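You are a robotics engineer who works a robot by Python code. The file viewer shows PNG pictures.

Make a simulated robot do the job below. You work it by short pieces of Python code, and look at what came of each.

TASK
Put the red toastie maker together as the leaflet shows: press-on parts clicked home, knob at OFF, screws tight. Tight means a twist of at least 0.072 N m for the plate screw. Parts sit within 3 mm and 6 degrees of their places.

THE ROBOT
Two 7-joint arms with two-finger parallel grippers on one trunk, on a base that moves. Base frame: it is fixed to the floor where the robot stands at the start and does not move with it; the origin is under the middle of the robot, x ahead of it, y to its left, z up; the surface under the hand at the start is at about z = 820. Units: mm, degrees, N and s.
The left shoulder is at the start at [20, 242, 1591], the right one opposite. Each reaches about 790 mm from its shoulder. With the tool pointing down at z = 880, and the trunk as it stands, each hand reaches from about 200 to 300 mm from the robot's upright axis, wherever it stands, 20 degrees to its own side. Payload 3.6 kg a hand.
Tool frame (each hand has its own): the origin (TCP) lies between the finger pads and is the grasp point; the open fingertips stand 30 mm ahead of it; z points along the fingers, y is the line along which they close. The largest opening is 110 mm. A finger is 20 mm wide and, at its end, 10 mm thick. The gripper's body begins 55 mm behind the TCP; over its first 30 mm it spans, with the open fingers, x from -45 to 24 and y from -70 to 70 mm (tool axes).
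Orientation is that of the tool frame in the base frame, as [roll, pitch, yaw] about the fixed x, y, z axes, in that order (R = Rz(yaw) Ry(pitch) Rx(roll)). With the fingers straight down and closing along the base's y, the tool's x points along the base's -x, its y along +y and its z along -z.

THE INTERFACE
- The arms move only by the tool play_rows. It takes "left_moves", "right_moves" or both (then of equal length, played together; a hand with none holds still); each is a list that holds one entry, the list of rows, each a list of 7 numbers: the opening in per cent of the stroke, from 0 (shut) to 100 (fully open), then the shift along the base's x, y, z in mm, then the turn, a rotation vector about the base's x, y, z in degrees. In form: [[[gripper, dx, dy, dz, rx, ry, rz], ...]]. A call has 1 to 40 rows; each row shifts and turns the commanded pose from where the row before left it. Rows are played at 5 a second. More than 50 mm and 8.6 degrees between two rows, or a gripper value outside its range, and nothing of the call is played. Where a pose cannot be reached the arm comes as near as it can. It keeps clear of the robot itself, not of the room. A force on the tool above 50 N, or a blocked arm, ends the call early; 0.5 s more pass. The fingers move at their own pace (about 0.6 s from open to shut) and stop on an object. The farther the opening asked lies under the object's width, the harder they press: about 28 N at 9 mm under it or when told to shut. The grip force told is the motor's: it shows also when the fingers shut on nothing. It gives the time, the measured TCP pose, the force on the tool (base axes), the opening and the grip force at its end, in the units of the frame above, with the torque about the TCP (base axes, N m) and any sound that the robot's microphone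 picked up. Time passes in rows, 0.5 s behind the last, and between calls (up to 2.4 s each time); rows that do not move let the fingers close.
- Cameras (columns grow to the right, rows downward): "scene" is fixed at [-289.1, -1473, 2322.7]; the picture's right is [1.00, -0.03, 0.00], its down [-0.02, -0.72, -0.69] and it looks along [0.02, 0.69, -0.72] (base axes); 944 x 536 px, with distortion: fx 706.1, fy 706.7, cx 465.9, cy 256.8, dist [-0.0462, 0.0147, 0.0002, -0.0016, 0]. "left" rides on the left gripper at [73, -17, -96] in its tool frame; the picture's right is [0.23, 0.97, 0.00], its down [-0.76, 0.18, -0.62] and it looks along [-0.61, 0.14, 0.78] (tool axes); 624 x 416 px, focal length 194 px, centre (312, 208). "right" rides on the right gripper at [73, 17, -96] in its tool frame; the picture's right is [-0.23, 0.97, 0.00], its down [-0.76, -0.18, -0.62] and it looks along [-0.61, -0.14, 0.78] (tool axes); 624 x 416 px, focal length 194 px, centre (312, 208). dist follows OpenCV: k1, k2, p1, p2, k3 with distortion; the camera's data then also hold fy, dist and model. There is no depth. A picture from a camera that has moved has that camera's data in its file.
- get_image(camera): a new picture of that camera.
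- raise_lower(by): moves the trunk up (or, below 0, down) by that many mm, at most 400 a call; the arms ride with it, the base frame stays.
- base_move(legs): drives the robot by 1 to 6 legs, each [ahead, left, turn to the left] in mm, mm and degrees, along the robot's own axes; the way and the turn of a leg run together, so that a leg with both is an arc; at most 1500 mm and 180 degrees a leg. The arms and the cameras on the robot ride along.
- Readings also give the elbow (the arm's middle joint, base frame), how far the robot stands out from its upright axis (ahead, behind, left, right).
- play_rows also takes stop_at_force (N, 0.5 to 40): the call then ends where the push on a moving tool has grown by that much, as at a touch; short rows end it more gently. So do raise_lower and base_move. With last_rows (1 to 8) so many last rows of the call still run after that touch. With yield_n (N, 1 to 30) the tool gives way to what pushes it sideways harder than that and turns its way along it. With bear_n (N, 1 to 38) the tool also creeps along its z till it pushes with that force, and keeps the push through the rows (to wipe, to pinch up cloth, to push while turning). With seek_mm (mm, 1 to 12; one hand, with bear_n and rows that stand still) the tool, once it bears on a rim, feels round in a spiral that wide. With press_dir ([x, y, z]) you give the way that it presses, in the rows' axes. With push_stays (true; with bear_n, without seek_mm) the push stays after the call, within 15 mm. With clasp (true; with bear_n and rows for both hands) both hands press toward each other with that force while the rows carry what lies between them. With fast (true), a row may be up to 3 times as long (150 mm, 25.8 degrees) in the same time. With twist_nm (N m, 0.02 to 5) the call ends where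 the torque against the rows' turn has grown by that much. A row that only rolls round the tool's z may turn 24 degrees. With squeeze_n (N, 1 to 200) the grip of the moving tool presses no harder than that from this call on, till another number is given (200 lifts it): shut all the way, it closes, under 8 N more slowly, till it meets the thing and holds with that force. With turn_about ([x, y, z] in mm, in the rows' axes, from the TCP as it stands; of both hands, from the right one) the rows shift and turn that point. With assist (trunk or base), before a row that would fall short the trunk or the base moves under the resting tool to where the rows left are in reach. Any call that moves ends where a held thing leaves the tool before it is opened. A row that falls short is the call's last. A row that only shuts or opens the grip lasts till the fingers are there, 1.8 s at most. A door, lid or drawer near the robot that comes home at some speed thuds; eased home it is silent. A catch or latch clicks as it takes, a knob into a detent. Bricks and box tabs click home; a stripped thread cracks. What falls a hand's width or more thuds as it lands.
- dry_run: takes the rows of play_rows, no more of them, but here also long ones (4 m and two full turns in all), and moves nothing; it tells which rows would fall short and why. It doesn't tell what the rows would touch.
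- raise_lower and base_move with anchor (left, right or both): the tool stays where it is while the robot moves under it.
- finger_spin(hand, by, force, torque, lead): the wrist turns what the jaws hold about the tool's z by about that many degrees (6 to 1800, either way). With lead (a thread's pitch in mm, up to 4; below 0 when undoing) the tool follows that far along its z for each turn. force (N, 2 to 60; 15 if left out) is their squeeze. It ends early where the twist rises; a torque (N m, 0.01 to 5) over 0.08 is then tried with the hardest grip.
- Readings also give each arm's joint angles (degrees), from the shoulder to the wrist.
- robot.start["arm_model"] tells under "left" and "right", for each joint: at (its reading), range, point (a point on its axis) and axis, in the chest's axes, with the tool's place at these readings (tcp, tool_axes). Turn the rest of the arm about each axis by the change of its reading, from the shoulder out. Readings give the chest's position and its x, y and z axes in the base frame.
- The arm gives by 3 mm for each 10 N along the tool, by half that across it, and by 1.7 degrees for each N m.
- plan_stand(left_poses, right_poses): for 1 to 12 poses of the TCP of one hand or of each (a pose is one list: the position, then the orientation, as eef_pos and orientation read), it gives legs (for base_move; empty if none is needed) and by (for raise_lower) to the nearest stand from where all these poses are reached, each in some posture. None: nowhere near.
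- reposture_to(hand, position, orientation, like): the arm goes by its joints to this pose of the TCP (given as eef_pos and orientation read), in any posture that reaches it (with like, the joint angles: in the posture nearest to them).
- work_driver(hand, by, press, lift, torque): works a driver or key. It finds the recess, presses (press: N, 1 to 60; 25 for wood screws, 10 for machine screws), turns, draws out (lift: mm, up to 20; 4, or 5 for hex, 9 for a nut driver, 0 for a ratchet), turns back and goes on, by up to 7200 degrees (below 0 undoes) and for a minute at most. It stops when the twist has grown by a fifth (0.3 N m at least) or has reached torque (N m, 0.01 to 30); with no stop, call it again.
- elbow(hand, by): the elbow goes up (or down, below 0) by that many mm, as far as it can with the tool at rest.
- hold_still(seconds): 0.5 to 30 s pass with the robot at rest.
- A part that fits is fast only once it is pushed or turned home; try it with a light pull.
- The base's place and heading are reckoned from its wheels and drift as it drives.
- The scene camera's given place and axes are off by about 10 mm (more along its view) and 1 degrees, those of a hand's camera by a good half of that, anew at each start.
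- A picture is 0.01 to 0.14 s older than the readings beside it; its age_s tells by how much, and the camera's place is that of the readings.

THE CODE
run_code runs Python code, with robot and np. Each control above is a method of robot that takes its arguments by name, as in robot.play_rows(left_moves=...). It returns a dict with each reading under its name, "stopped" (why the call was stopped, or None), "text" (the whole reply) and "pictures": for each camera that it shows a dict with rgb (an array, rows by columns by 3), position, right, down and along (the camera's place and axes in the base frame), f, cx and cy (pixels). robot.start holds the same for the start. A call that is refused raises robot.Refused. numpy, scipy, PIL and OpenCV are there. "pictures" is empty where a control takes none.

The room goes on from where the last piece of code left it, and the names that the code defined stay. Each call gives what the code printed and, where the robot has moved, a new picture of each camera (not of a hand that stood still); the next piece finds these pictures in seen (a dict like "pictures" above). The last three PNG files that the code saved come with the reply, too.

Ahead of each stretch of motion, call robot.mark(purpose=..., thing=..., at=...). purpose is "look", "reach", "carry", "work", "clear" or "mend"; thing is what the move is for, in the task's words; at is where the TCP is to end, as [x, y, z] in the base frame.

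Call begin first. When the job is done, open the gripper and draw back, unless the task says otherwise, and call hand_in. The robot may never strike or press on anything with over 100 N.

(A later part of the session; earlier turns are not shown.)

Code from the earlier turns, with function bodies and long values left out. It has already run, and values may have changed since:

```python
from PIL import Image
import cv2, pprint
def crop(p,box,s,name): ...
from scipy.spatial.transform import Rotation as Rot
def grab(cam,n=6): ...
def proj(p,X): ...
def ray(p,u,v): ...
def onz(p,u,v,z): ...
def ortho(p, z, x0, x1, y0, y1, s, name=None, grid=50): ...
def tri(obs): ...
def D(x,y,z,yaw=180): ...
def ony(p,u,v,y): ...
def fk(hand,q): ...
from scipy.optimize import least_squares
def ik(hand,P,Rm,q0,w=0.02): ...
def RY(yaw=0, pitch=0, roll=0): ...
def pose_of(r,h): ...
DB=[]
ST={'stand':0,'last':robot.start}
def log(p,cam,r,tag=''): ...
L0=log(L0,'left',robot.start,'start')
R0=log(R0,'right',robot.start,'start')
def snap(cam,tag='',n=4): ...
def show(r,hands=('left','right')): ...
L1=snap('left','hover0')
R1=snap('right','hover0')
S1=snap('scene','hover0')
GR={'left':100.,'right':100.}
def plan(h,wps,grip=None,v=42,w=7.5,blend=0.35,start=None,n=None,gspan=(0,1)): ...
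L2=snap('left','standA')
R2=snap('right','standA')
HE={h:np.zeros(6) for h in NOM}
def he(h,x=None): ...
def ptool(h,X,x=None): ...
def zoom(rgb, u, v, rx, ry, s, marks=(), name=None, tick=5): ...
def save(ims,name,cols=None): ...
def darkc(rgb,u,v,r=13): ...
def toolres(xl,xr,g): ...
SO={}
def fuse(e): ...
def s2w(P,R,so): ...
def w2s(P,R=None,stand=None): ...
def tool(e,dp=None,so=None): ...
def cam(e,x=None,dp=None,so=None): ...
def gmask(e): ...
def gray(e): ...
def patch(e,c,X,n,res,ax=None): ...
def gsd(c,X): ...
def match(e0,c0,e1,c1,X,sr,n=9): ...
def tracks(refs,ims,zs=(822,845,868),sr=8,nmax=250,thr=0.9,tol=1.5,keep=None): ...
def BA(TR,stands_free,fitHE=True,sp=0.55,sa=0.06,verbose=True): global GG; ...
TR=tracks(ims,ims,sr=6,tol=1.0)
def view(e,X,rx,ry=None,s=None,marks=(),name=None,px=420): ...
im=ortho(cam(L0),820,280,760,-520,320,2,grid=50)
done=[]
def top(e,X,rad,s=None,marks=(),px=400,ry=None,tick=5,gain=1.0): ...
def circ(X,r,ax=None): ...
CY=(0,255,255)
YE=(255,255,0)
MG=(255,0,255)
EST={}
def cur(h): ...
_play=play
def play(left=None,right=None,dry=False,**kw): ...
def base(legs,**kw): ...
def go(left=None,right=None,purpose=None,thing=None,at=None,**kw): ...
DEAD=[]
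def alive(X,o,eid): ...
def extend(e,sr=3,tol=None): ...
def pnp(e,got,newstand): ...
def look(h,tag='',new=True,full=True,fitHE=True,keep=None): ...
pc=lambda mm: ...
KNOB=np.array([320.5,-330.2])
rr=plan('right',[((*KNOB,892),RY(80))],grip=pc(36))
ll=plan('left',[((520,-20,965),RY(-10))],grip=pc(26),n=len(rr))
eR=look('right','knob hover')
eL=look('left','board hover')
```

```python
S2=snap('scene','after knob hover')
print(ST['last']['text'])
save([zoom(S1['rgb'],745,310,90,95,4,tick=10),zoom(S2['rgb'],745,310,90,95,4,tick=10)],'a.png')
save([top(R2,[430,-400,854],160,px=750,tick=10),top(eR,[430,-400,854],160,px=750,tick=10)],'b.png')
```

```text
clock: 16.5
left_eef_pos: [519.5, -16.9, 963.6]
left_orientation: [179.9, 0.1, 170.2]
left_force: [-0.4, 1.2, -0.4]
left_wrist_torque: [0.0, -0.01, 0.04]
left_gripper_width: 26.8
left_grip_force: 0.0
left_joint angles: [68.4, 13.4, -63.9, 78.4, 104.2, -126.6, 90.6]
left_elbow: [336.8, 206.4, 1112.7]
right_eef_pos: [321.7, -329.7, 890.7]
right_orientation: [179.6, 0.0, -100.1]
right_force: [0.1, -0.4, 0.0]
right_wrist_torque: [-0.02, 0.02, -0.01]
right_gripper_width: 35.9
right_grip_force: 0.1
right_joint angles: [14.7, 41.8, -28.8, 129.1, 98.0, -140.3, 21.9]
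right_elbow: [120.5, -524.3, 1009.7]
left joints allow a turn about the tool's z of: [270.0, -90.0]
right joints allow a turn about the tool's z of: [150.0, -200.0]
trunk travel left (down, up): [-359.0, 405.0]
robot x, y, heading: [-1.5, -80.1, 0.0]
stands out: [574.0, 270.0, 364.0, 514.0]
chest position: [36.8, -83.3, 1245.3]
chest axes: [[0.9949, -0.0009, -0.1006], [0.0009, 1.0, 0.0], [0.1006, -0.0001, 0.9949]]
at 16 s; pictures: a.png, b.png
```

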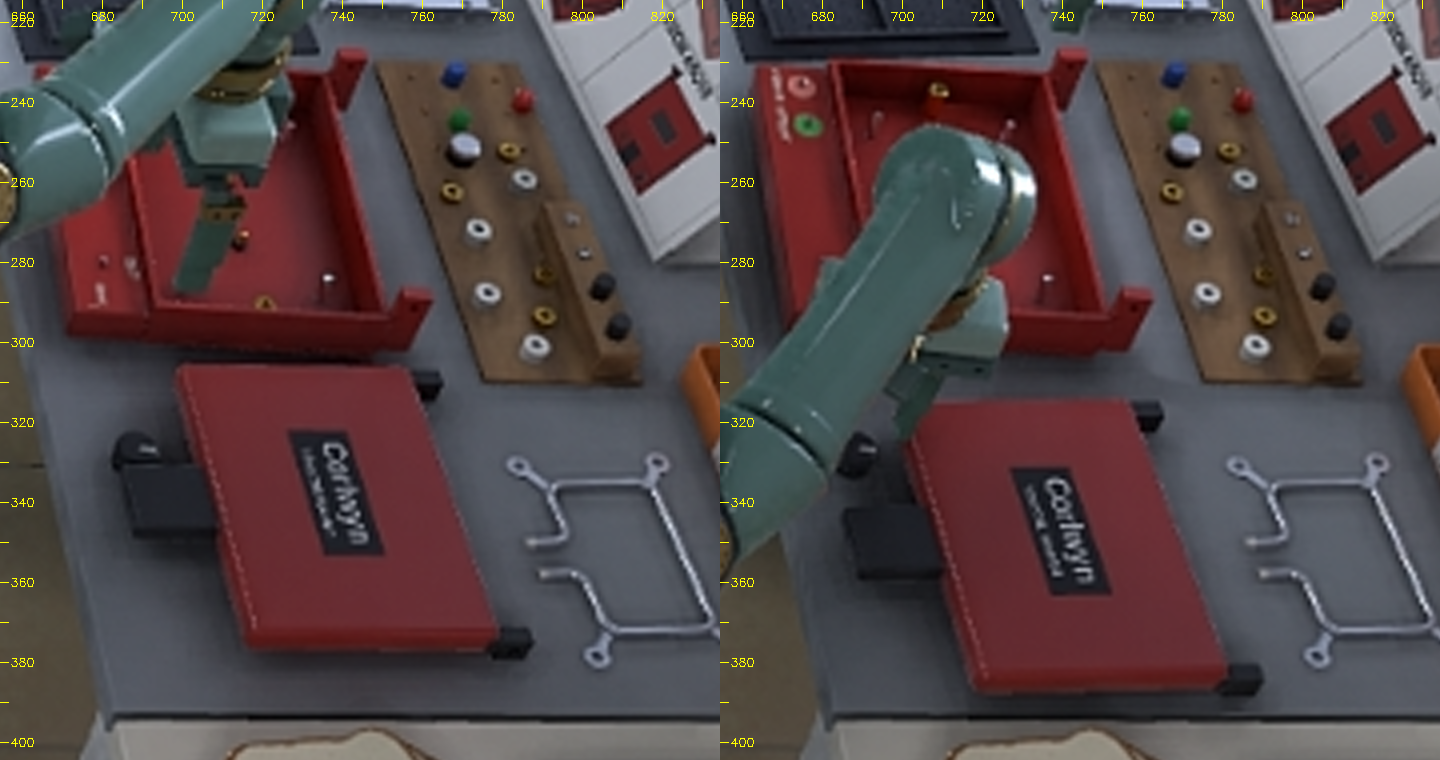

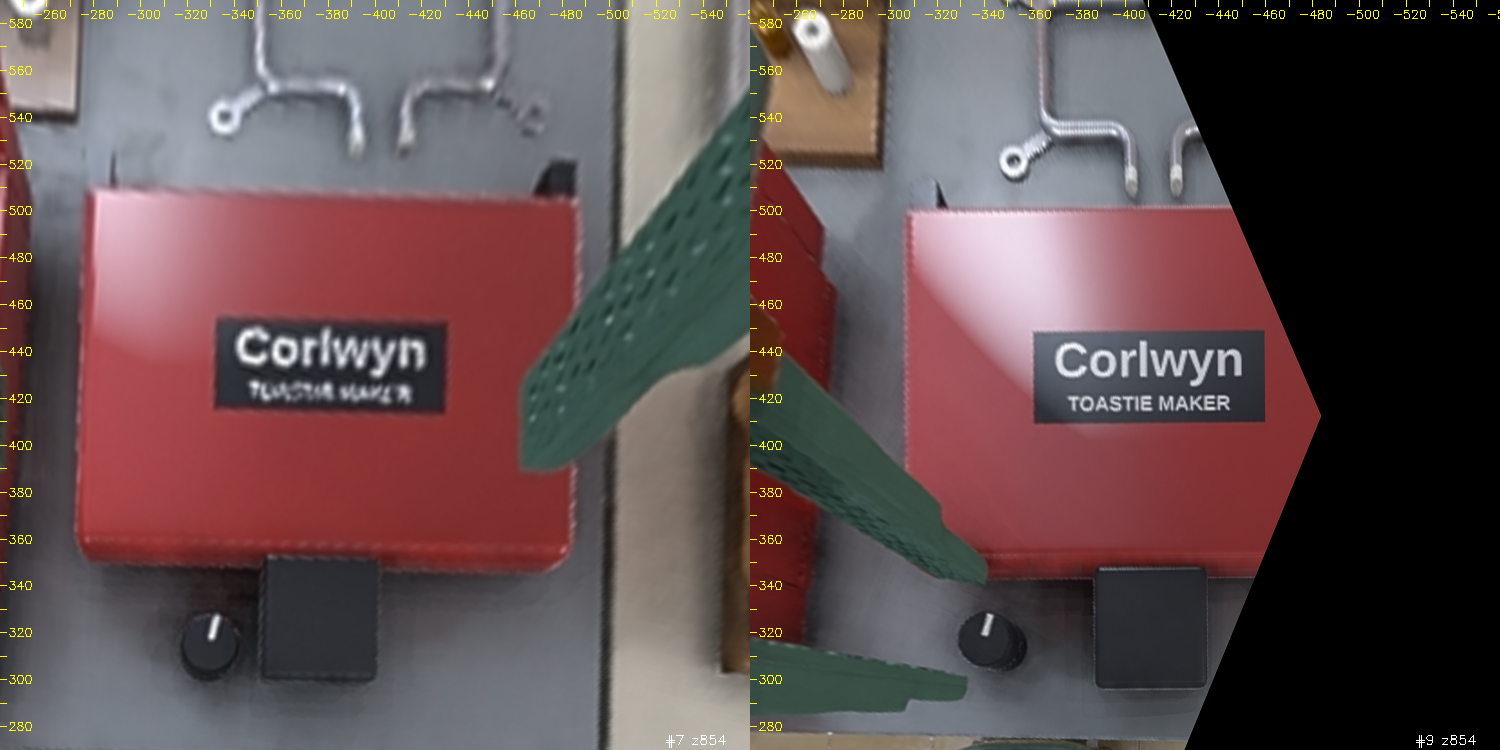

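```python
DEAD.append((290,540,-520,-345,9)); DEAD.append((345,540,-520,-262,9))
def resid(e,name,s=2):
    c=cam(e); im=cv2.resize(e['rgb'],None,fx=s,fy=s,interpolation=cv2.INTER_CUBIC); out=[]
    for X,o in TR:
        for i,u in o:
            if i==e['id']:
                r=proj(c,X)-u; out.append(np.linalg.norm(r)); p=(u+.5)*s
                cv2.circle(im,tuple(int(a) for a in p),2,CY,-1); cv2.line(im,tuple(int(a) for a in p),tuple(int(a) for a in p+r*30),YE,1)
    Image.fromarray(im[:int(290*s)]).save(name); return np.round(np.percentile(out,[25,50,75,90]),2)
print(resid(eL,'a.png'),resid(eR,'b.png'))
```

```text
[0.05 0.13 0.2  0.25] [0.07 0.11 0.15 0.21]
at 16 s; pictures: a.png, b.png
```

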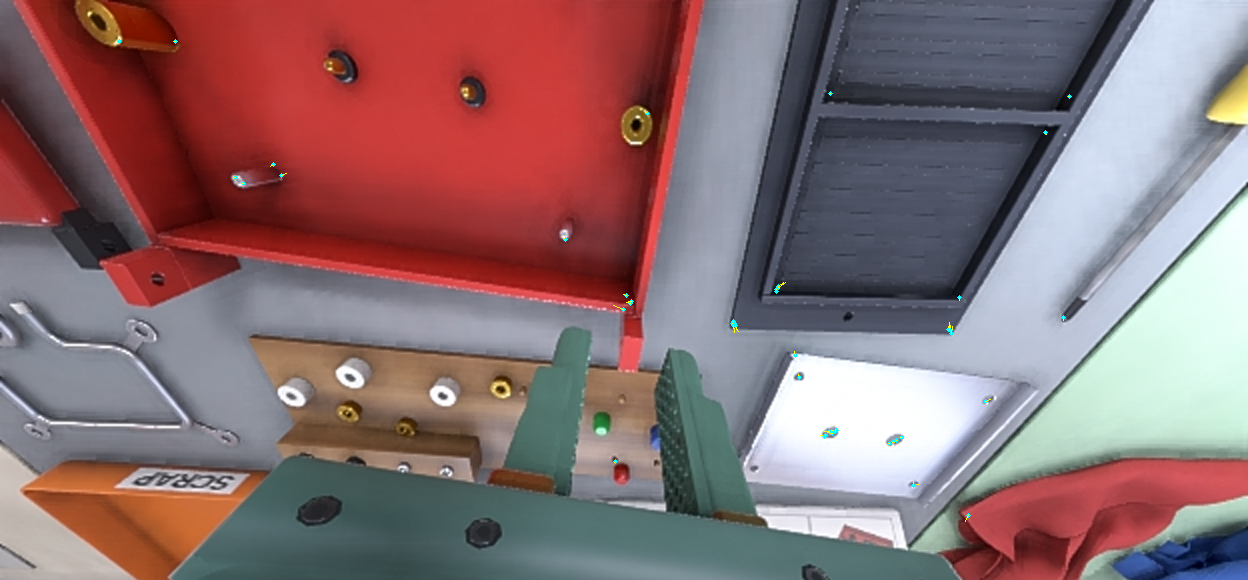

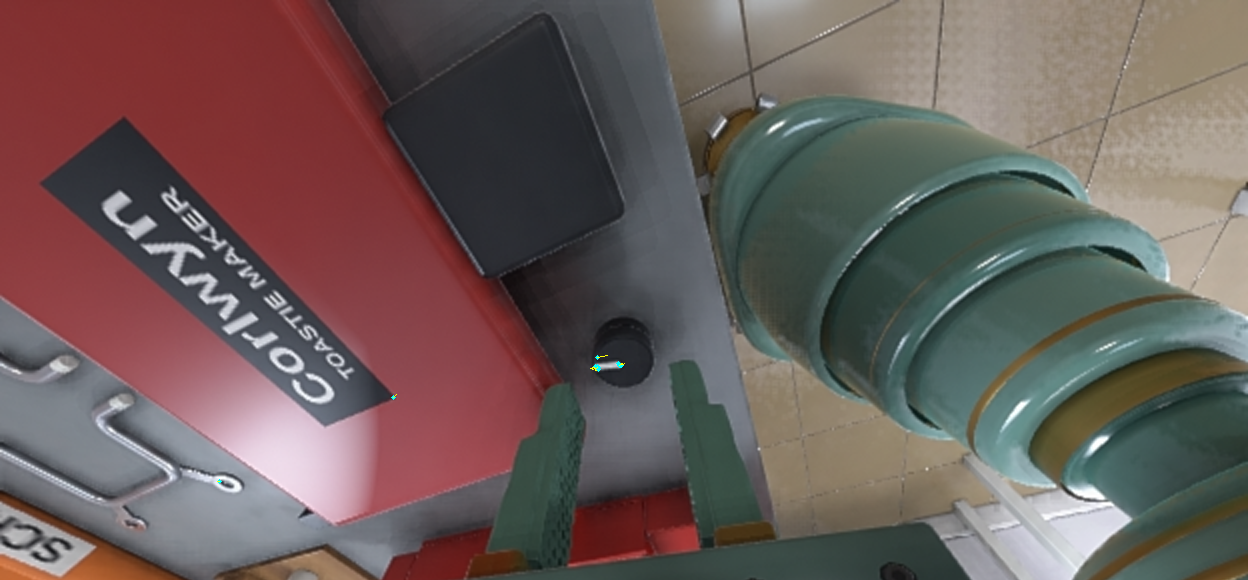

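```python
KNOB=np.array([320.4,-330.7])
def hold(g,n): return [[float(g)]+[0.]*6]*n
rr=plan('right',[((*KNOB,886),RY(45)),((*KNOB,856.5),RY(15))],w=8)+hold(GR['right'],1)+hold(0,1)
go(None,rr,'reach','knob',[*KNOB,856.5])
eR=look('right','knob gripped',new=False)
save([top(eR,[320,-331,838],25,gain=1.8,px=600,marks=[(circ([*KNOB,838],13),CY),(np.r_[tool(eR)[0][:2],838],MG)])],'a.png')
```

```text
dry: every row is in reach
t 19.4 stopped: None
  right [321.9, -329.3, 859.1] [-179.7, -0.1, -165.1] F [-0.2, 0.3, 0.3] T [0.0, 0.01, 0.0] w 26.8 g 27.9 q [11.4, 40.1, -29.5, 125.1, 87.0, -132.0, 77.8] el [108.6, -515.8, 1000.5]
  > left_mean force: [0.15, 0.0, -0.12]
  > right_mean force: [-0.15, -0.01, 0.26]
  > right joints allow a turn about the tool's z of: [90.0, -250.0]
  base [-1.5, -80.1, 0.0] chest [36.7, -83.4, 1245.6]
#12 right matched 22 err 0.19 new 0 P [ 320.99 -330.1   858.31] rot [-0.18  0.09 15.  ] dp [-0.1   0.14 -0.55  0.01  0.   -0.03] so [-0.77 -1.    0.08  0.09]
at 19 s; pictures: scene, right, a.png
```

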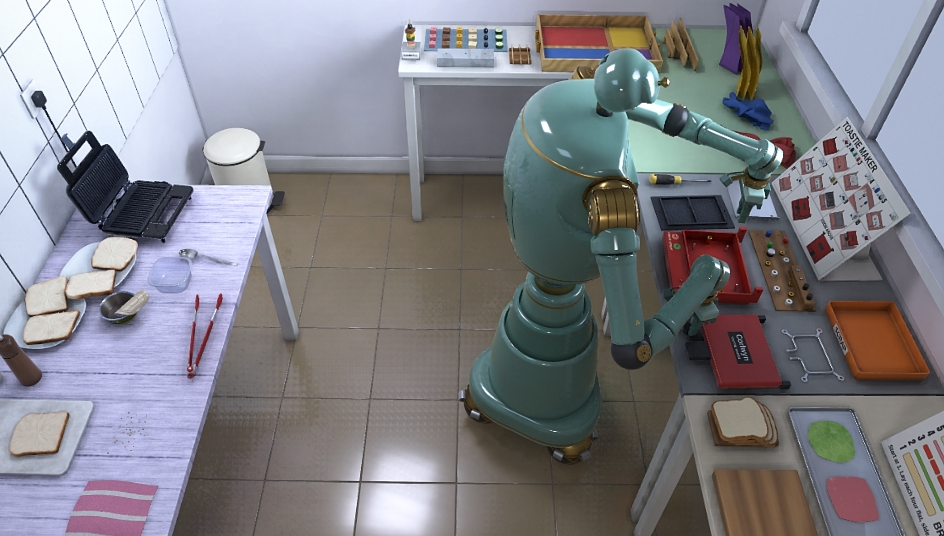

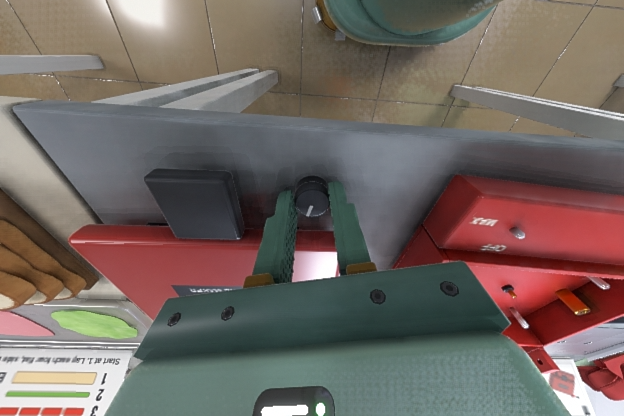

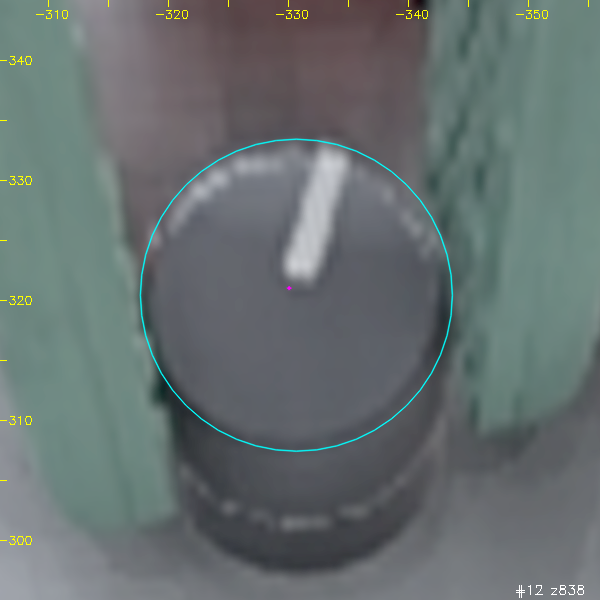

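```python
def cyl(X,r,h,col=CY):
    X=np.array(X,float); return [(circ(X,r),col),(circ(X+[0,0,h],r),col)]
PK=np.array([325.4,-187.0,854])
save([view(e,PK+[0,0,4],12,marks=cyl(PK,2.5,8),px=380) for e in (R1,R2,L1,L2,eR)]+[view(e,PK+[0,0,4],12,px=380) for e in (R1,R2,L1,L2,eR)],'a.png',5)
```

```text
at 19 s; pictures: a.png
```

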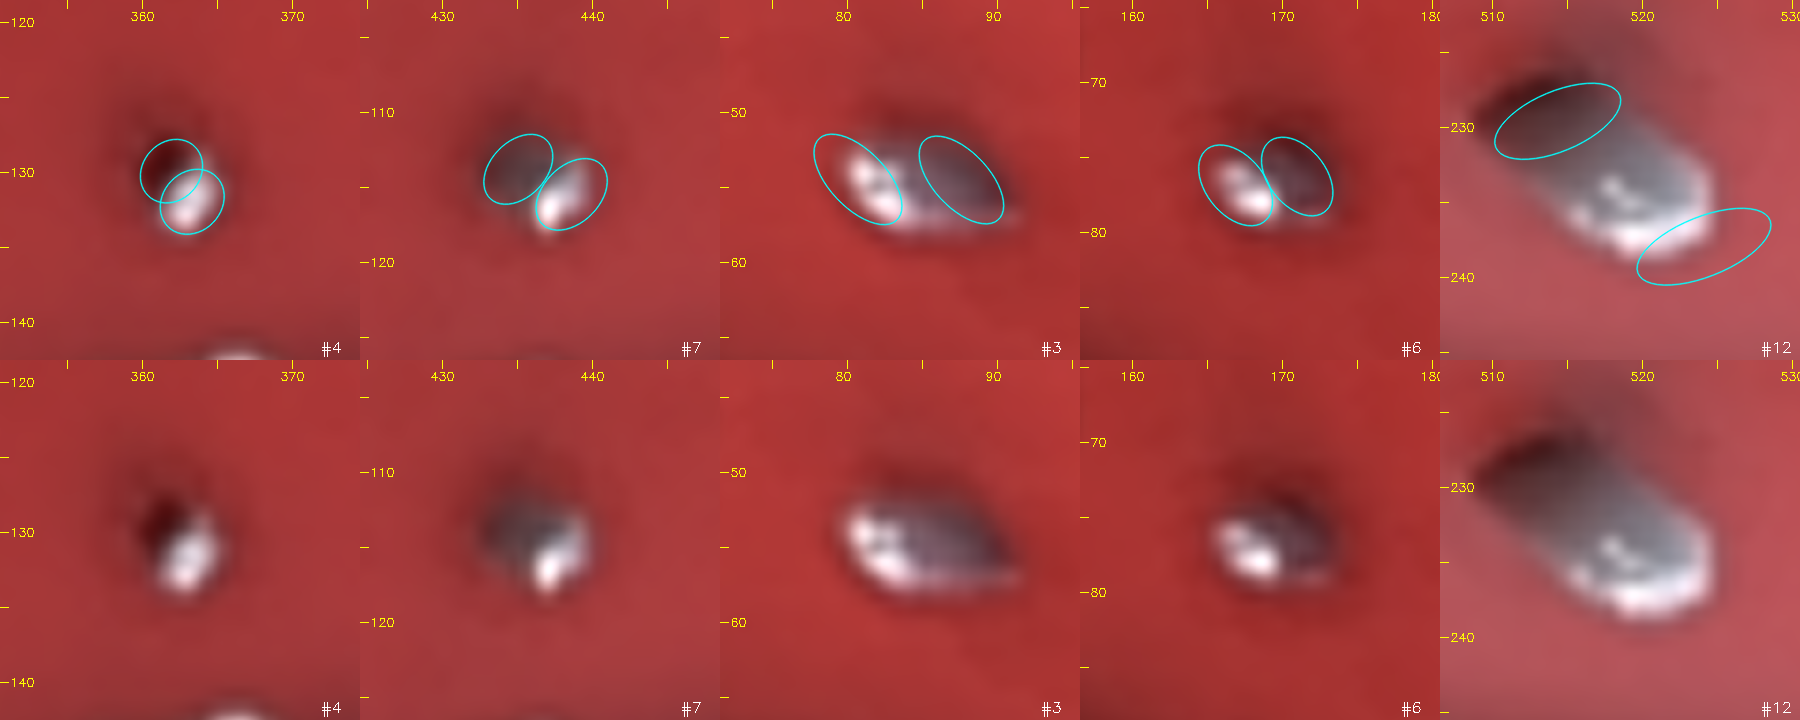

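```python
PK=np.array([325.3,-187.1,853.8])
P,R=tool(eR); OFFS={}
OFFS['right']=R.T@(np.array([320.4,-330.5,820.])-P); print(OFFS['right'])
def over(h,X,R): return np.array(X,float)-R@OFFS[h]
Rk=RY(24.8); T=over('right',PK+[0,0,15],Rk)
rr=plan('right',[((P[0],P[1]+5,T[2]+6),RY(17)),(T+[0,0,8],Rk),(T,Rk)],v=35)+hold(0,1)
go(None,rr,'carry','knob',T)
eR=look('right','knob over post')
P,R=tool(eR); B=P+R@OFFS['right']; print('knob bottom',B.round(2))
save([top(eR,[325,-190,853.8],35,px=600,marks=cyl(PK,3,6.5)),top(eR,B+[0,0,18],20,gain=1.8,px=600,marks=[(circ(B+[0,0,18],13),CY)])],'a.png')
```

```text
[ 0.61254571 -0.11593354 38.31002242]
dry: every row is in reach
t 21.4 stopped: None
  right [326.7, -185.2, 907.4] [-179.7, -0.1, -155.3] F [-0.5, -0.3, 0.6] T [-0.01, 0.0, -0.05] w 26.8 g 28.2 q [43.2, 28.3, -63.9, 123.1, 102.8, -140.3, 106.1] el [239.8, -447.7, 1021.1]
  > right joints allow a turn about the tool's z of: [70.0, -280.0]
  base [-1.5, -80.1, 0.1] chest [37.0, -83.2, 1245.4]
#13 right matched 102 err 0.3 new 45 P [ 325.53 -185.45  907.82] rot [-0.28  0.09 24.84] dp [-0.54  0.44 -0.    0.01  0.01  0.01] so [-0.71 -0.9   0.13  0.09]
knob bottom [ 325.04 -186.01  869.51]
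at 21 s; pictures: scene, right, a.png
```

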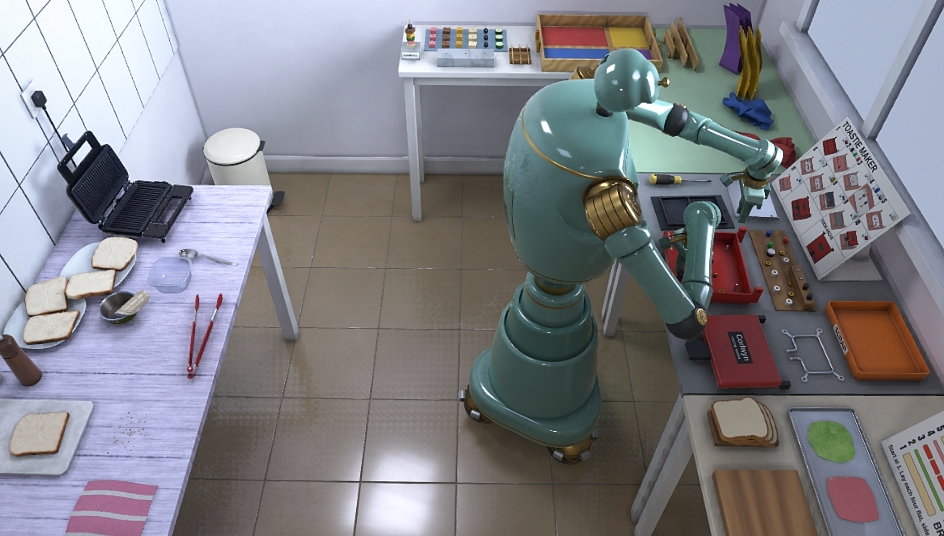

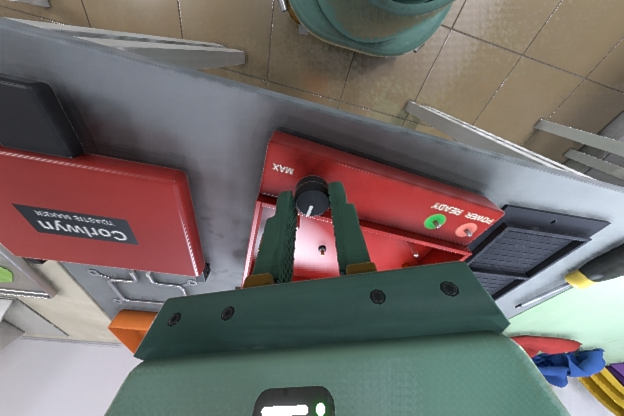

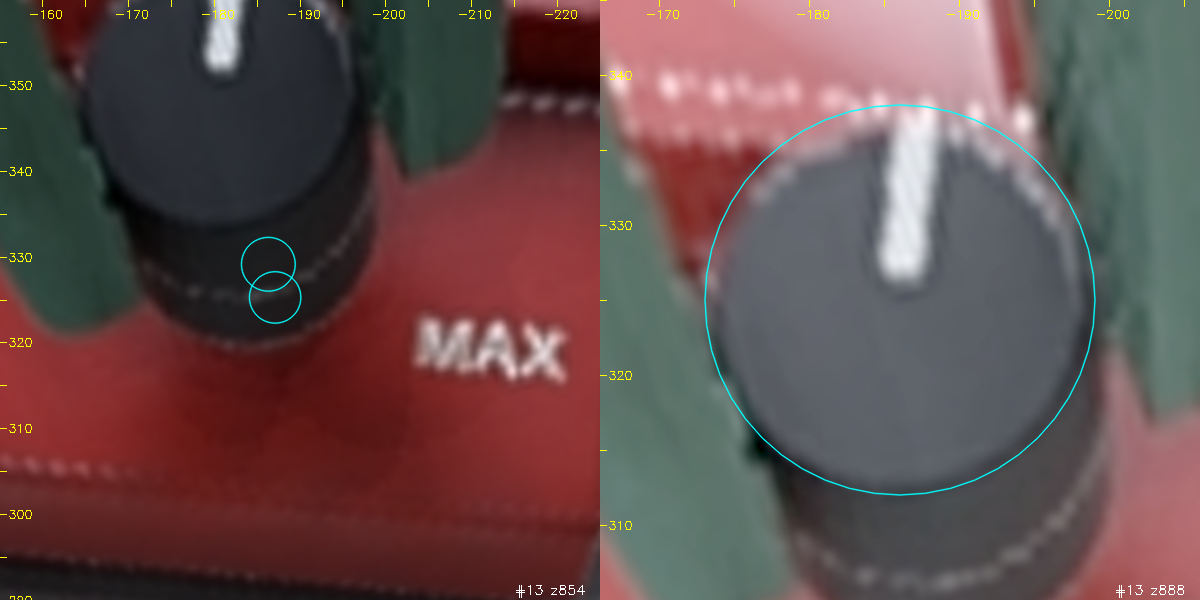

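```python
def rowsto(h,d,step=3.,g=None):
    d=np.array(d,float); n=max(1,int(np.ceil(np.linalg.norm(d)/step))); g=GR[h] if g is None else g
    return [[float(g)]+[float(a) for a in d/n]+[0.,0.,0.]]*n
def one(h,rows,purpose=None,thing=None,at=None,**kw):
    return go(rows if h=='left' else None,rows if h=='right' else None,purpose,thing,at,**kw)
d=PK-B
rows=rowsto('right',[d[0],d[1],-5],5.5)+rowsto('right',[0,0,d[2]+5-2.5],2.5)
r=one('right',rows,'work','knob',P+d,stop_at_force=5)
print('bottom',(cur('right')[0]+R@OFFS['right']).round(1))
```

```text
dry: every row is in reach
t 23.4 stopped: stopped in row 7 (right hand): the force on the tool changed by as much as was asked; the commanded pose now lies on the row's line, as far along as the tool got
  right [325.6, -185.9, 892.9] [-179.9, -0.2, -155.3] F [-1.5, 0.9, 0.2] T [-0.02, 0.01, 0.02] w 26.8 g 28.2 q [40.2, 28.1, -62.9, 121.6, 98.5, -138.5, 102.2] el [231.2, -447.5, 1016.2]
  > right joints allow a turn about the tool's z of: [70.0, -280.0]
  > heard: snap
  > stopped in row 7 (right hand): the force on the tool changed by as much as was asked; the commanded pose now lies on the row's line, as far along as the tool got
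  base [-1.5, -80.1, 0.0] chest [36.6, -83.2, 1245.4]
bottom [ 324.5 -187.6  854.7]
at 23 s; pictures: scene, right
```

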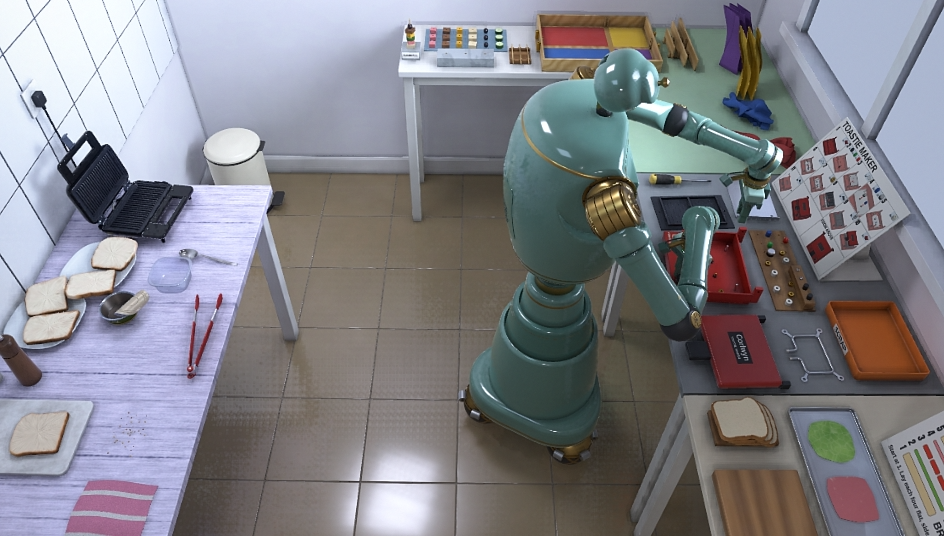

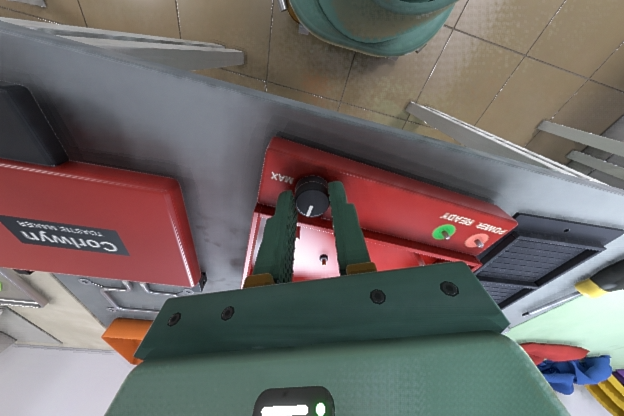

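```python
r=one('right',rowsto('right',[0,0,1.2],0.6)+hold(0,3),'work','knob',cur('right')[0]+[0,0,1.2])
eR=look('right','knob pulled',new=False)
```

```text
dry: every row is in reach
t 24.5 stopped: None
  right [325.6, -187.9, 893.1] [-179.9, -0.2, -155.3] F [0.9, 1.3, -4.4] T [0.0, -0.01, 0.02] w 26.8 g 28.0 q [40.2, 28.3, -62.9, 121.9, 98.4, -138.4, 102.2] el [230.0, -448.5, 1013.1]
  > left_mean force: [0.27, 0.19, -0.11]
  > right_mean force: [1.51, 0.71, -4.72]
  > right joints allow a turn about the tool's z of: [70.0, -280.0]
  base [-1.5, -80.1, 0.0] chest [37.6, -83.2, 1244.5]
#14 right matched 122 err 0.2 new 0 P [ 325.57 -186.87  893.07] rot [-0.27  0.11 24.7 ] dp [ 0.25  1.2   0.44 -0.11 -0.04 -0.17] so [-0.67 -0.77  0.12  0.05]
at 25 s; pictures: scene
```

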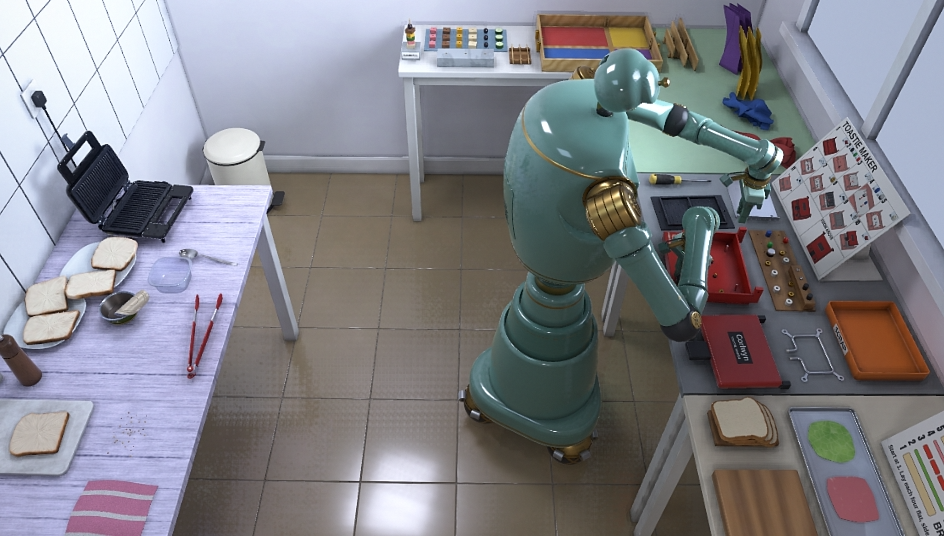

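```python
def forget(i):
    global TR
    for t in TR: t[1][:]=[(k,u) for k,u in t[1] if k!=i]
    TR[:]=[t for t in TR if len(t[1])>=2]
P,R=cur('right'); forget(14)
rr=hold(pc(36),1)+plan('right',[(P+[0,0,45],None),((450,-290,965),RY(10))],start=(P,R))
for r_ in rr: r_[0]=pc(36)
go(None,rr,'clear','knob',[450,-290,965])
eR=look('right','parked')
robot.mark(purpose='reach',thing='green lens',at=[612,-63,965])
base([[93,-45,0]])
eL=look('left','board'); eR=look('right','parked')
save([top(eL,[640,-40,838],65,ry=90,px=1000),top(eR,[640,-200,838],65,ry=90,px=1000)],'a.png',1)
```

```text
dry: every row is in reach
t 27.6 stopped: None
  right [452.0, -291.1, 965.5] [179.8, 0.3, -169.7] F [-0.7, 0.2, -0.3] T [0.05, 0.02, -0.01] w 35.4 g 0.0 q [52.9, 37.2, -49.2, 106.5, 112.7, -138.2, 94.5] el [262.7, -499.9, 1077.1]
  > right joints allow a turn about the tool's z of: [80.0, -280.0]
  base [-1.5, -80.1, 0.0] chest [37.1, -83.2, 1244.5]
#15 right matched 75 err 0.44 new 35 P [ 452.04 -291.51  965.68] rot [ 0.25 -0.23 10.22] dp [ 0.09  0.7  -0.04  0.02  0.12 -0.13] so [-0.61 -0.85  0.18  0.05]
t 29.7 stopped: None
  left [611.3, -62.9, 964.6] [180.0, 0.1, 170.1] F [0.3, -0.1, 0.4] T [0.01, -0.01, 0.0] w 26.8 g 0.1 q [68.4, 13.3, -63.9, 78.2, 104.3, -126.6, 90.5] el [429.9, 158.0, 1111.6]
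  right [543.7, -338.3, 964.9] [179.9, 0.4, -169.8] F [-0.2, -0.1, 0.8] T [0.04, 0.03, -0.01] w 35.4 g 0.0 q [52.9, 37.1, -49.3, 106.6, 112.6, -138.2, 94.6] el [353.1, -542.4, 1077.9]
  base [91.3, -128.4, 0.0] chest [128.4, -129.8, 1245.5]
#16 left matched 31 err 0.71 new 40 P [612.04 -64.44 964.71] rot [-0.04 -0.07 -9.83] dp [ 0.   -0.   -0.   -0.03  0.04  0.  ] so [ 0.35 -1.21 -0.    0.09]
#17 right matched 69 err 0.28 new 56 P [ 544.36 -338.41  965.55] rot [ 0.13 -0.35 10.27] dp [ 0.07  0.18 -0.04 -0.01  0.01 -0.03] so [ 0.42 -0.91 -0.07  0.04]
at 30 s; pictures: scene, right, left, a.png
```

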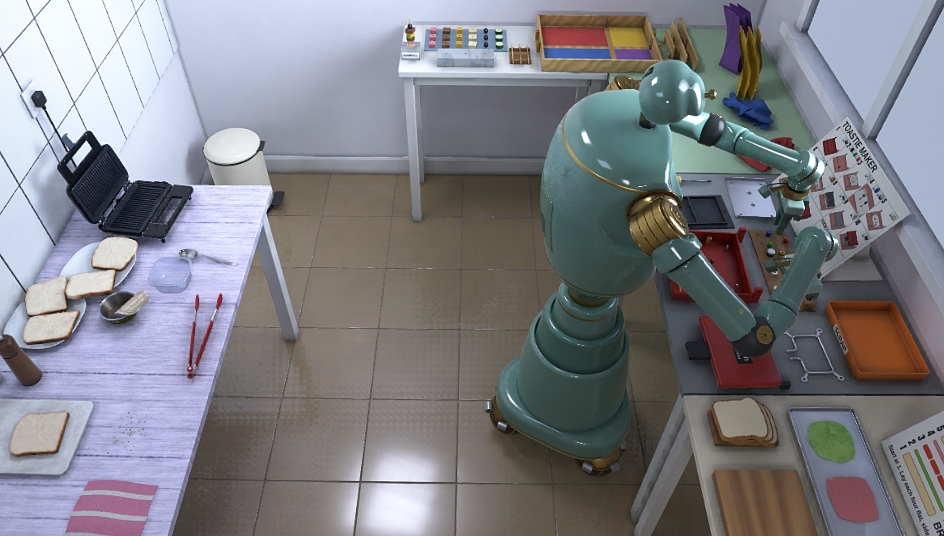

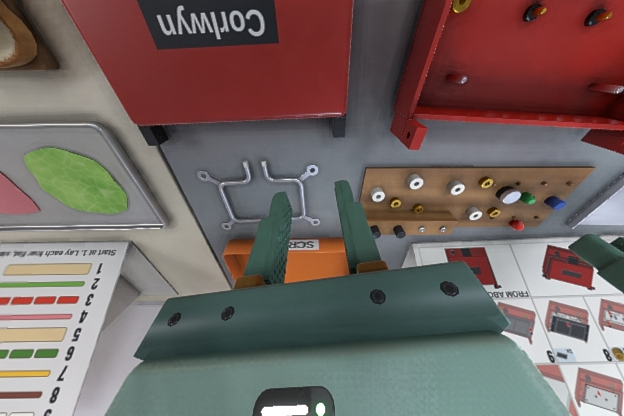

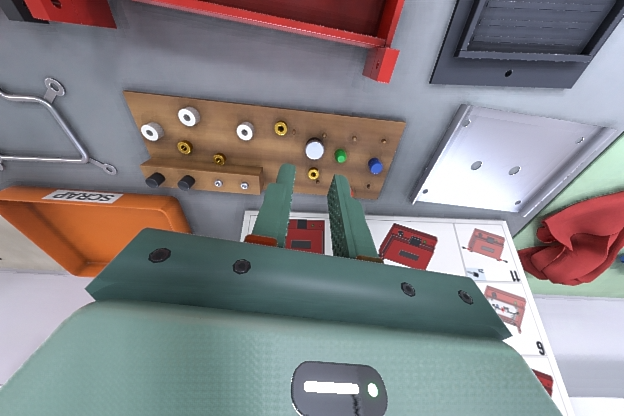

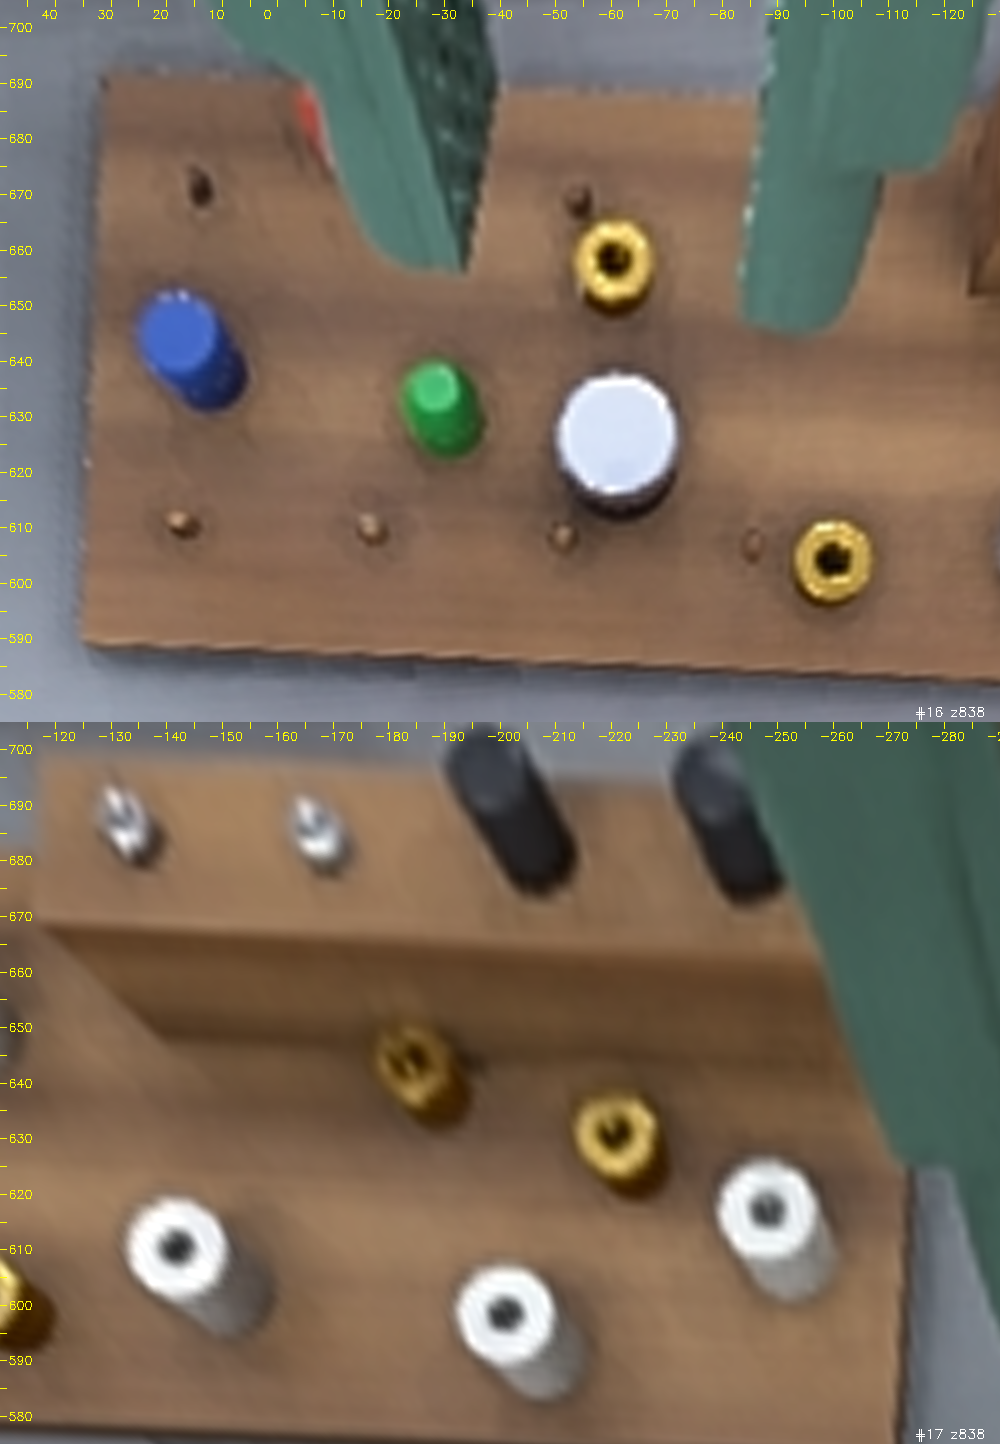

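```python
def pt(e0,X0,ims,zr=(824,870),size=7,verbose=True):
    """height of the flat feature seen at X0 in e0, by agreement across pictures"""
    c0=cam(e0); uv=proj(c0,np.array(X0,float)); best=None; Cs=[(e,cam(e)) for e in ims if e is not e0]
    for z in np.arange(zr[0],zr[1],0.25):
        X=onz(c0,*uv,z); a,_=patch(e0,c0,X,14,size/14); a=cv2.GaussianBlur(a,(0,0),1.2); sc=[]
        for e,c in Cs:
            b,m=patch(e,c,X,14,size/14)
            if m.min()==0: continue
            sc.append(float(cv2.matchTemplate(cv2.GaussianBlur(b,(0,0),1.2),a,cv2.TM_CCOEFF_NORMED)[0,0]))
        if sc and (best is None or np.mean(sc)>best[0]): best=(np.mean(sc),X,np.round(sc,2))
    if verbose: print(best[1].round(2),best[2])
    return best[1]
I=[DB[10],DB[15],DB[16],DB[17]]
for nm,e,X in [('cap',eL,(604.2,-100,838)),('cap',eL,(658.2,-60.7,838)),('thermo',eL,(626.8,-61.2,838)),('green',eL,(635.5,-28.3,838)),('fuse',eL,(645.2,17.5,838)),
               ('sp',eR,(610.3,-142,838)),('sp',eR,(598.3,-201,838)),('sp',eR,(617.2,-248.3,838)),('cap',eR,(631,-221,838)),('cap',eR,(643.7,-184,838))]:
    print(nm,end=' '); pt(e,X,I,size=13 if nm=='thermo' else 7)
save([view(e,np.array([632,-29,835.]),16) for e in I]+[view(e,np.array([678,-11,835.]),16) for e in I],'a.png',4)
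```

```text
cap [ 605.75 -100.74  832.75] [0.8  0.88]
cap [660.9  -60.52 833.  ] [0.87]
thermo [626.3  -61.24 839.25] [0.93 0.97]
green [634.74 -28.62 839.75] [0.74 0.73 0.9 ]
fuse [643.64  16.24 841.25] [0.79]
sp [ 610.99 -141.12  837.  ] [0.98 0.98 0.97]
sp [ 599.1  -200.23  836.75] [0.97 0.98]
sp [ 618.1  -247.8   836.75] [0.97 0.97]
cap [ 635.52 -218.    832.25] [0.78 0.83]
cap [ 648.76 -179.87  832.  ] [0.53]
at 30 s; pictures: a.png
```

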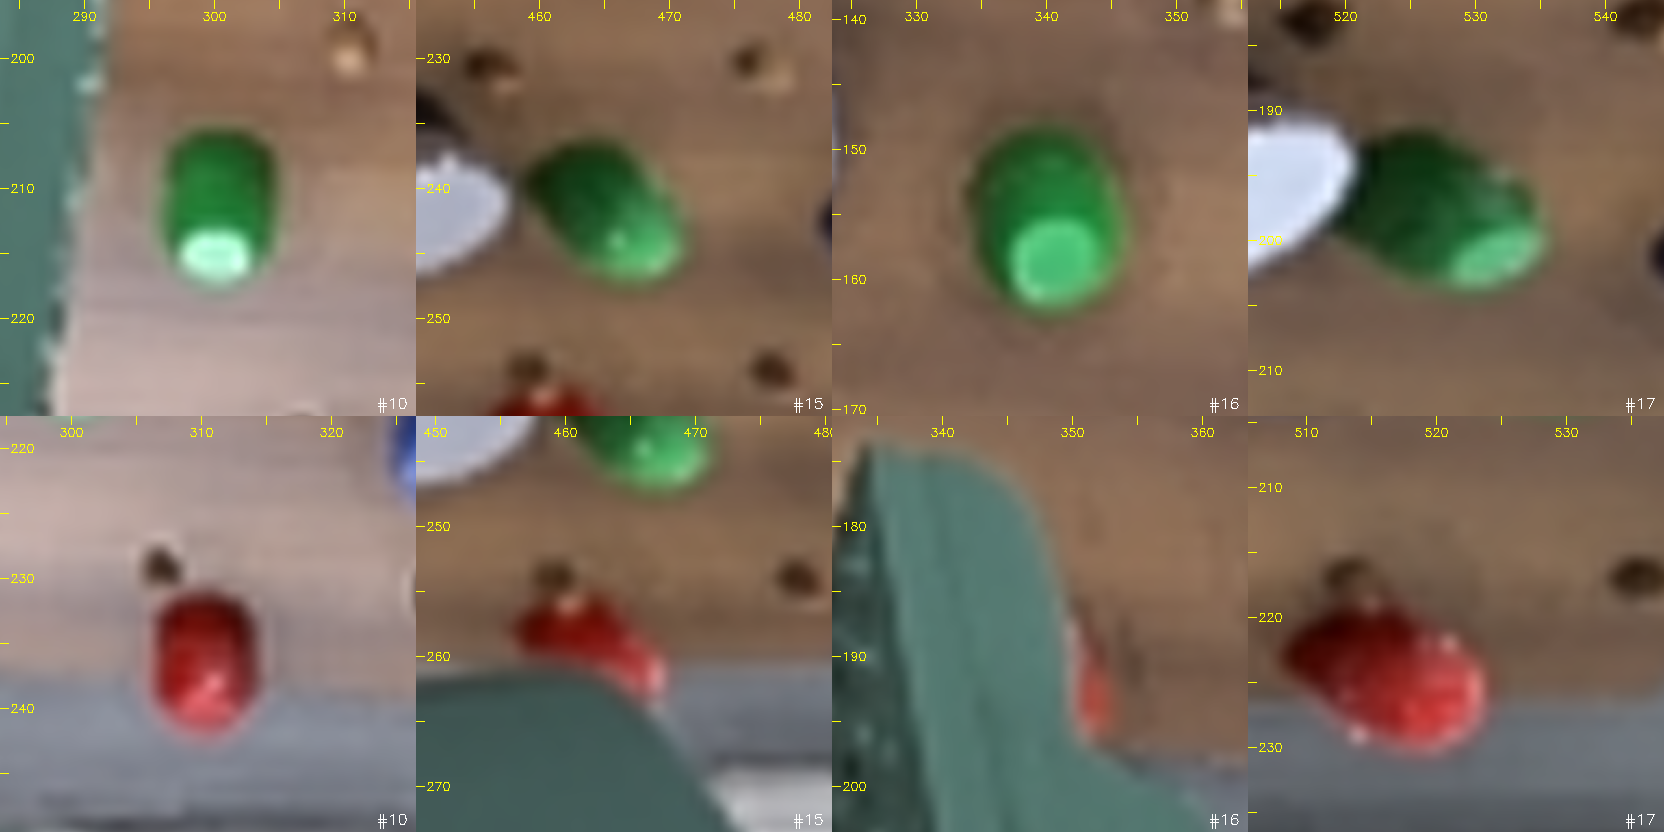

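```python
ZB=824.5
LG=np.array([634.7,-28.6,ZB]); LR=np.array([685.5,-10.8,ZB])
def lens(X): return cyl(X,6.5,11.5)+[(circ(X+[0,0,15.3],4),YE)]
save([view(e,LG+[0,0,7],14,marks=lens(LG),px=400) for e in I]+[view(e,LR+[0,0,7],14,marks=lens(LR),px=400) for e in I],'a.png',4)
for X in [(589.5,35,838)]: pt(eL,X,I+[L0],zr=(818,835),size=5)
print([X.round(1) for X,o in TR if 575<X[0]<700 and -280<X[1]<40 and 100<X[2]<829 and len(o)>2])
```

```text
[592.6   41.29 824.5 ] [-0.13  0.78  0.74]
[array([ 583.1, -267.9,  824.6]), array([ 583.2, -268.2,  823.5]), array([613.8,  20.8, 826.3])]
at 30 s; pictures: a.png
```

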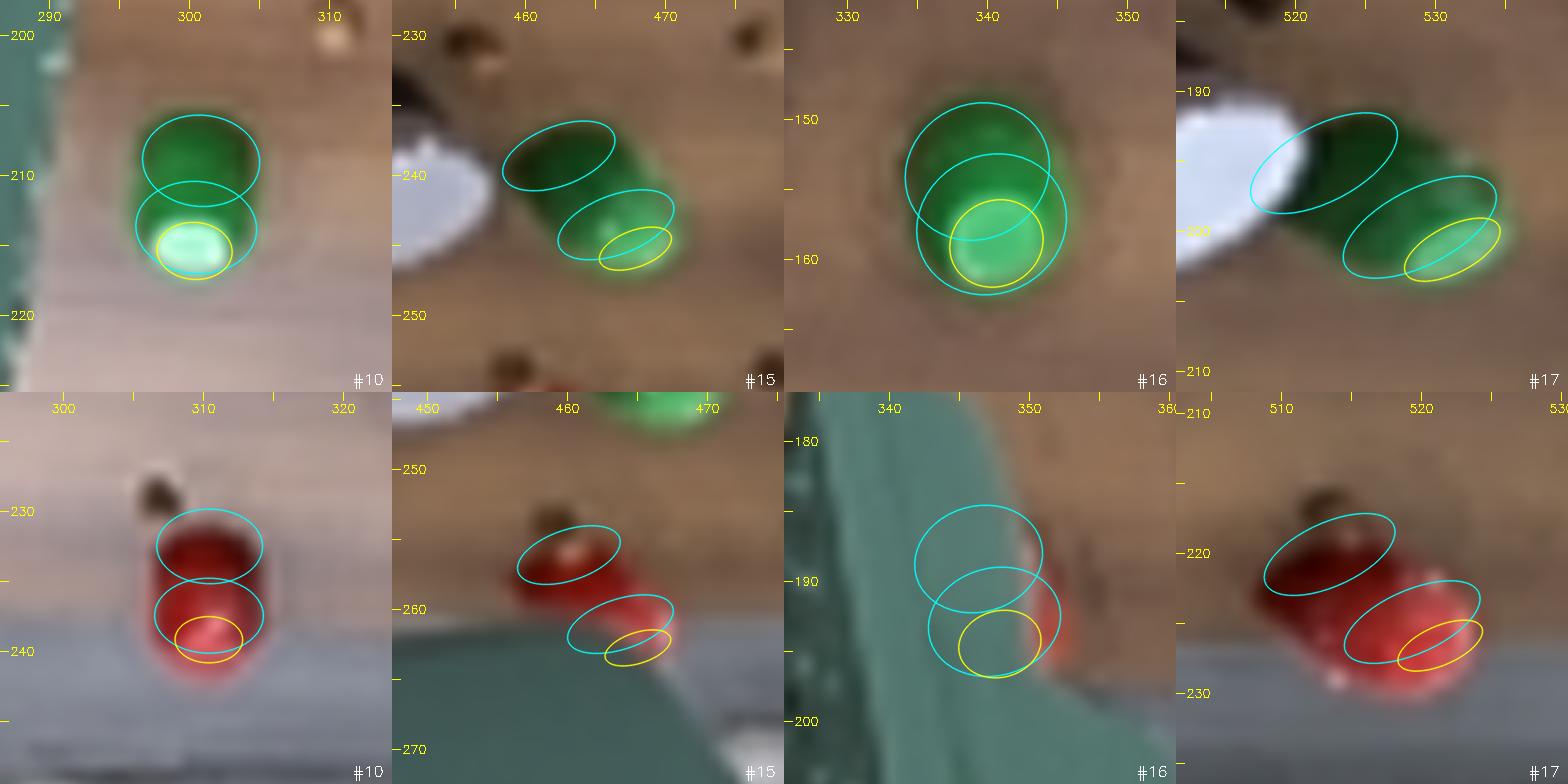

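```python
for yaw in (-30,-10,-90):
  for X in [(344.7,-52.6),(348.3,-12.5)]:
    print(yaw,X,end=' '); play(plan('left',[((*X,925),RY(yaw)),((*X,885),None)]),dry=True)
play(plan('left',[((689,-11,900),RY(-20)),((689,-11,858),None)]),dry=True)
```

```text
-30 (344.7, -52.6) dry: every row is in reach
-30 (348.3, -12.5) dry: every row is in reach
-10 (344.7, -52.6) dry: every row is in reach
-10 (348.3, -12.5) dry: every row is in reach
-90 (344.7, -52.6) dry: every row is in reach
-90 (348.3, -12.5) dry: every row is in reach
dry: every row is in reach
at 30 s; pictures: scene
```

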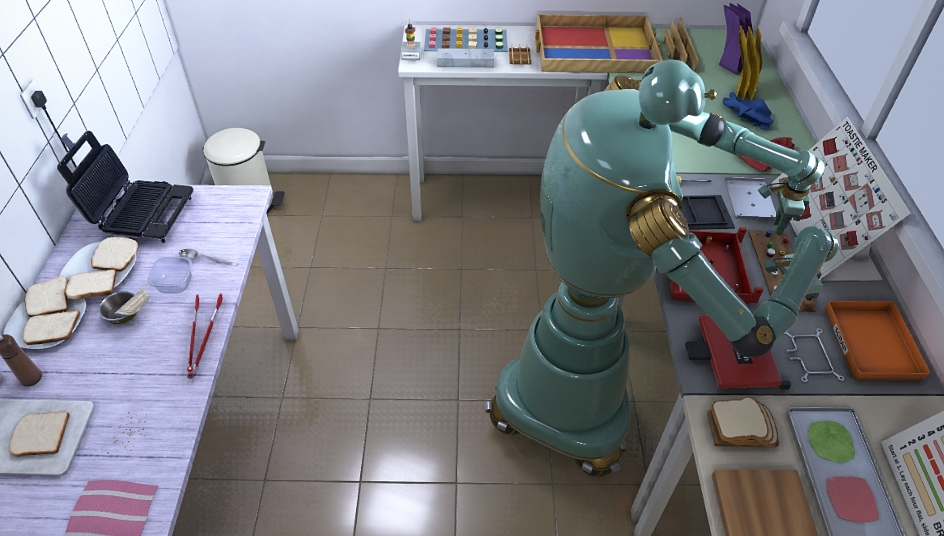

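```python
GR['left']=ST['last']['left_gripper_width']/1.1
ll=plan('left',[((LG[0],LG[1],900),RY(-10)),((LG[0],LG[1],876),None)],grip=pc(20),v=35)
go(ll,None,'reach','green lens',[LG[0],LG[1],858])
eL=look('left','green hover')
save([view(eL,LG+[0,0,7],22,marks=lens(LG),px=600)],'a.png')
```

```text
dry: every row is in reach
t 31.3 stopped: None
  left [631.6, -28.2, 874.9] [180.0, 0.2, 170.1] F [0.3, 0.4, 0.1] T [-0.01, 0.02, -0.01] w 19.6 g 0.1 q [60.6, 13.1, -61.5, 66.7, 87.7, -111.8, 70.7] el [410.2, 155.3, 1075.7]
  > left joints allow a turn about the tool's z of: [240.0, -100.0]
  base [91.1, -128.3, 0.0] chest [128.1, -128.7, 1246.0]
#18 left matched 35 err 0.43 new 49 P [632.28 -29.35 876.12] rot [-0.05 -0.13 -9.98] dp [-0.04 -0.08  0.25 -0.03  0.05 -0.02] so [ 0.4  -0.97  0.01  0.03]
at 31 s; pictures: scene, left, a.png
```

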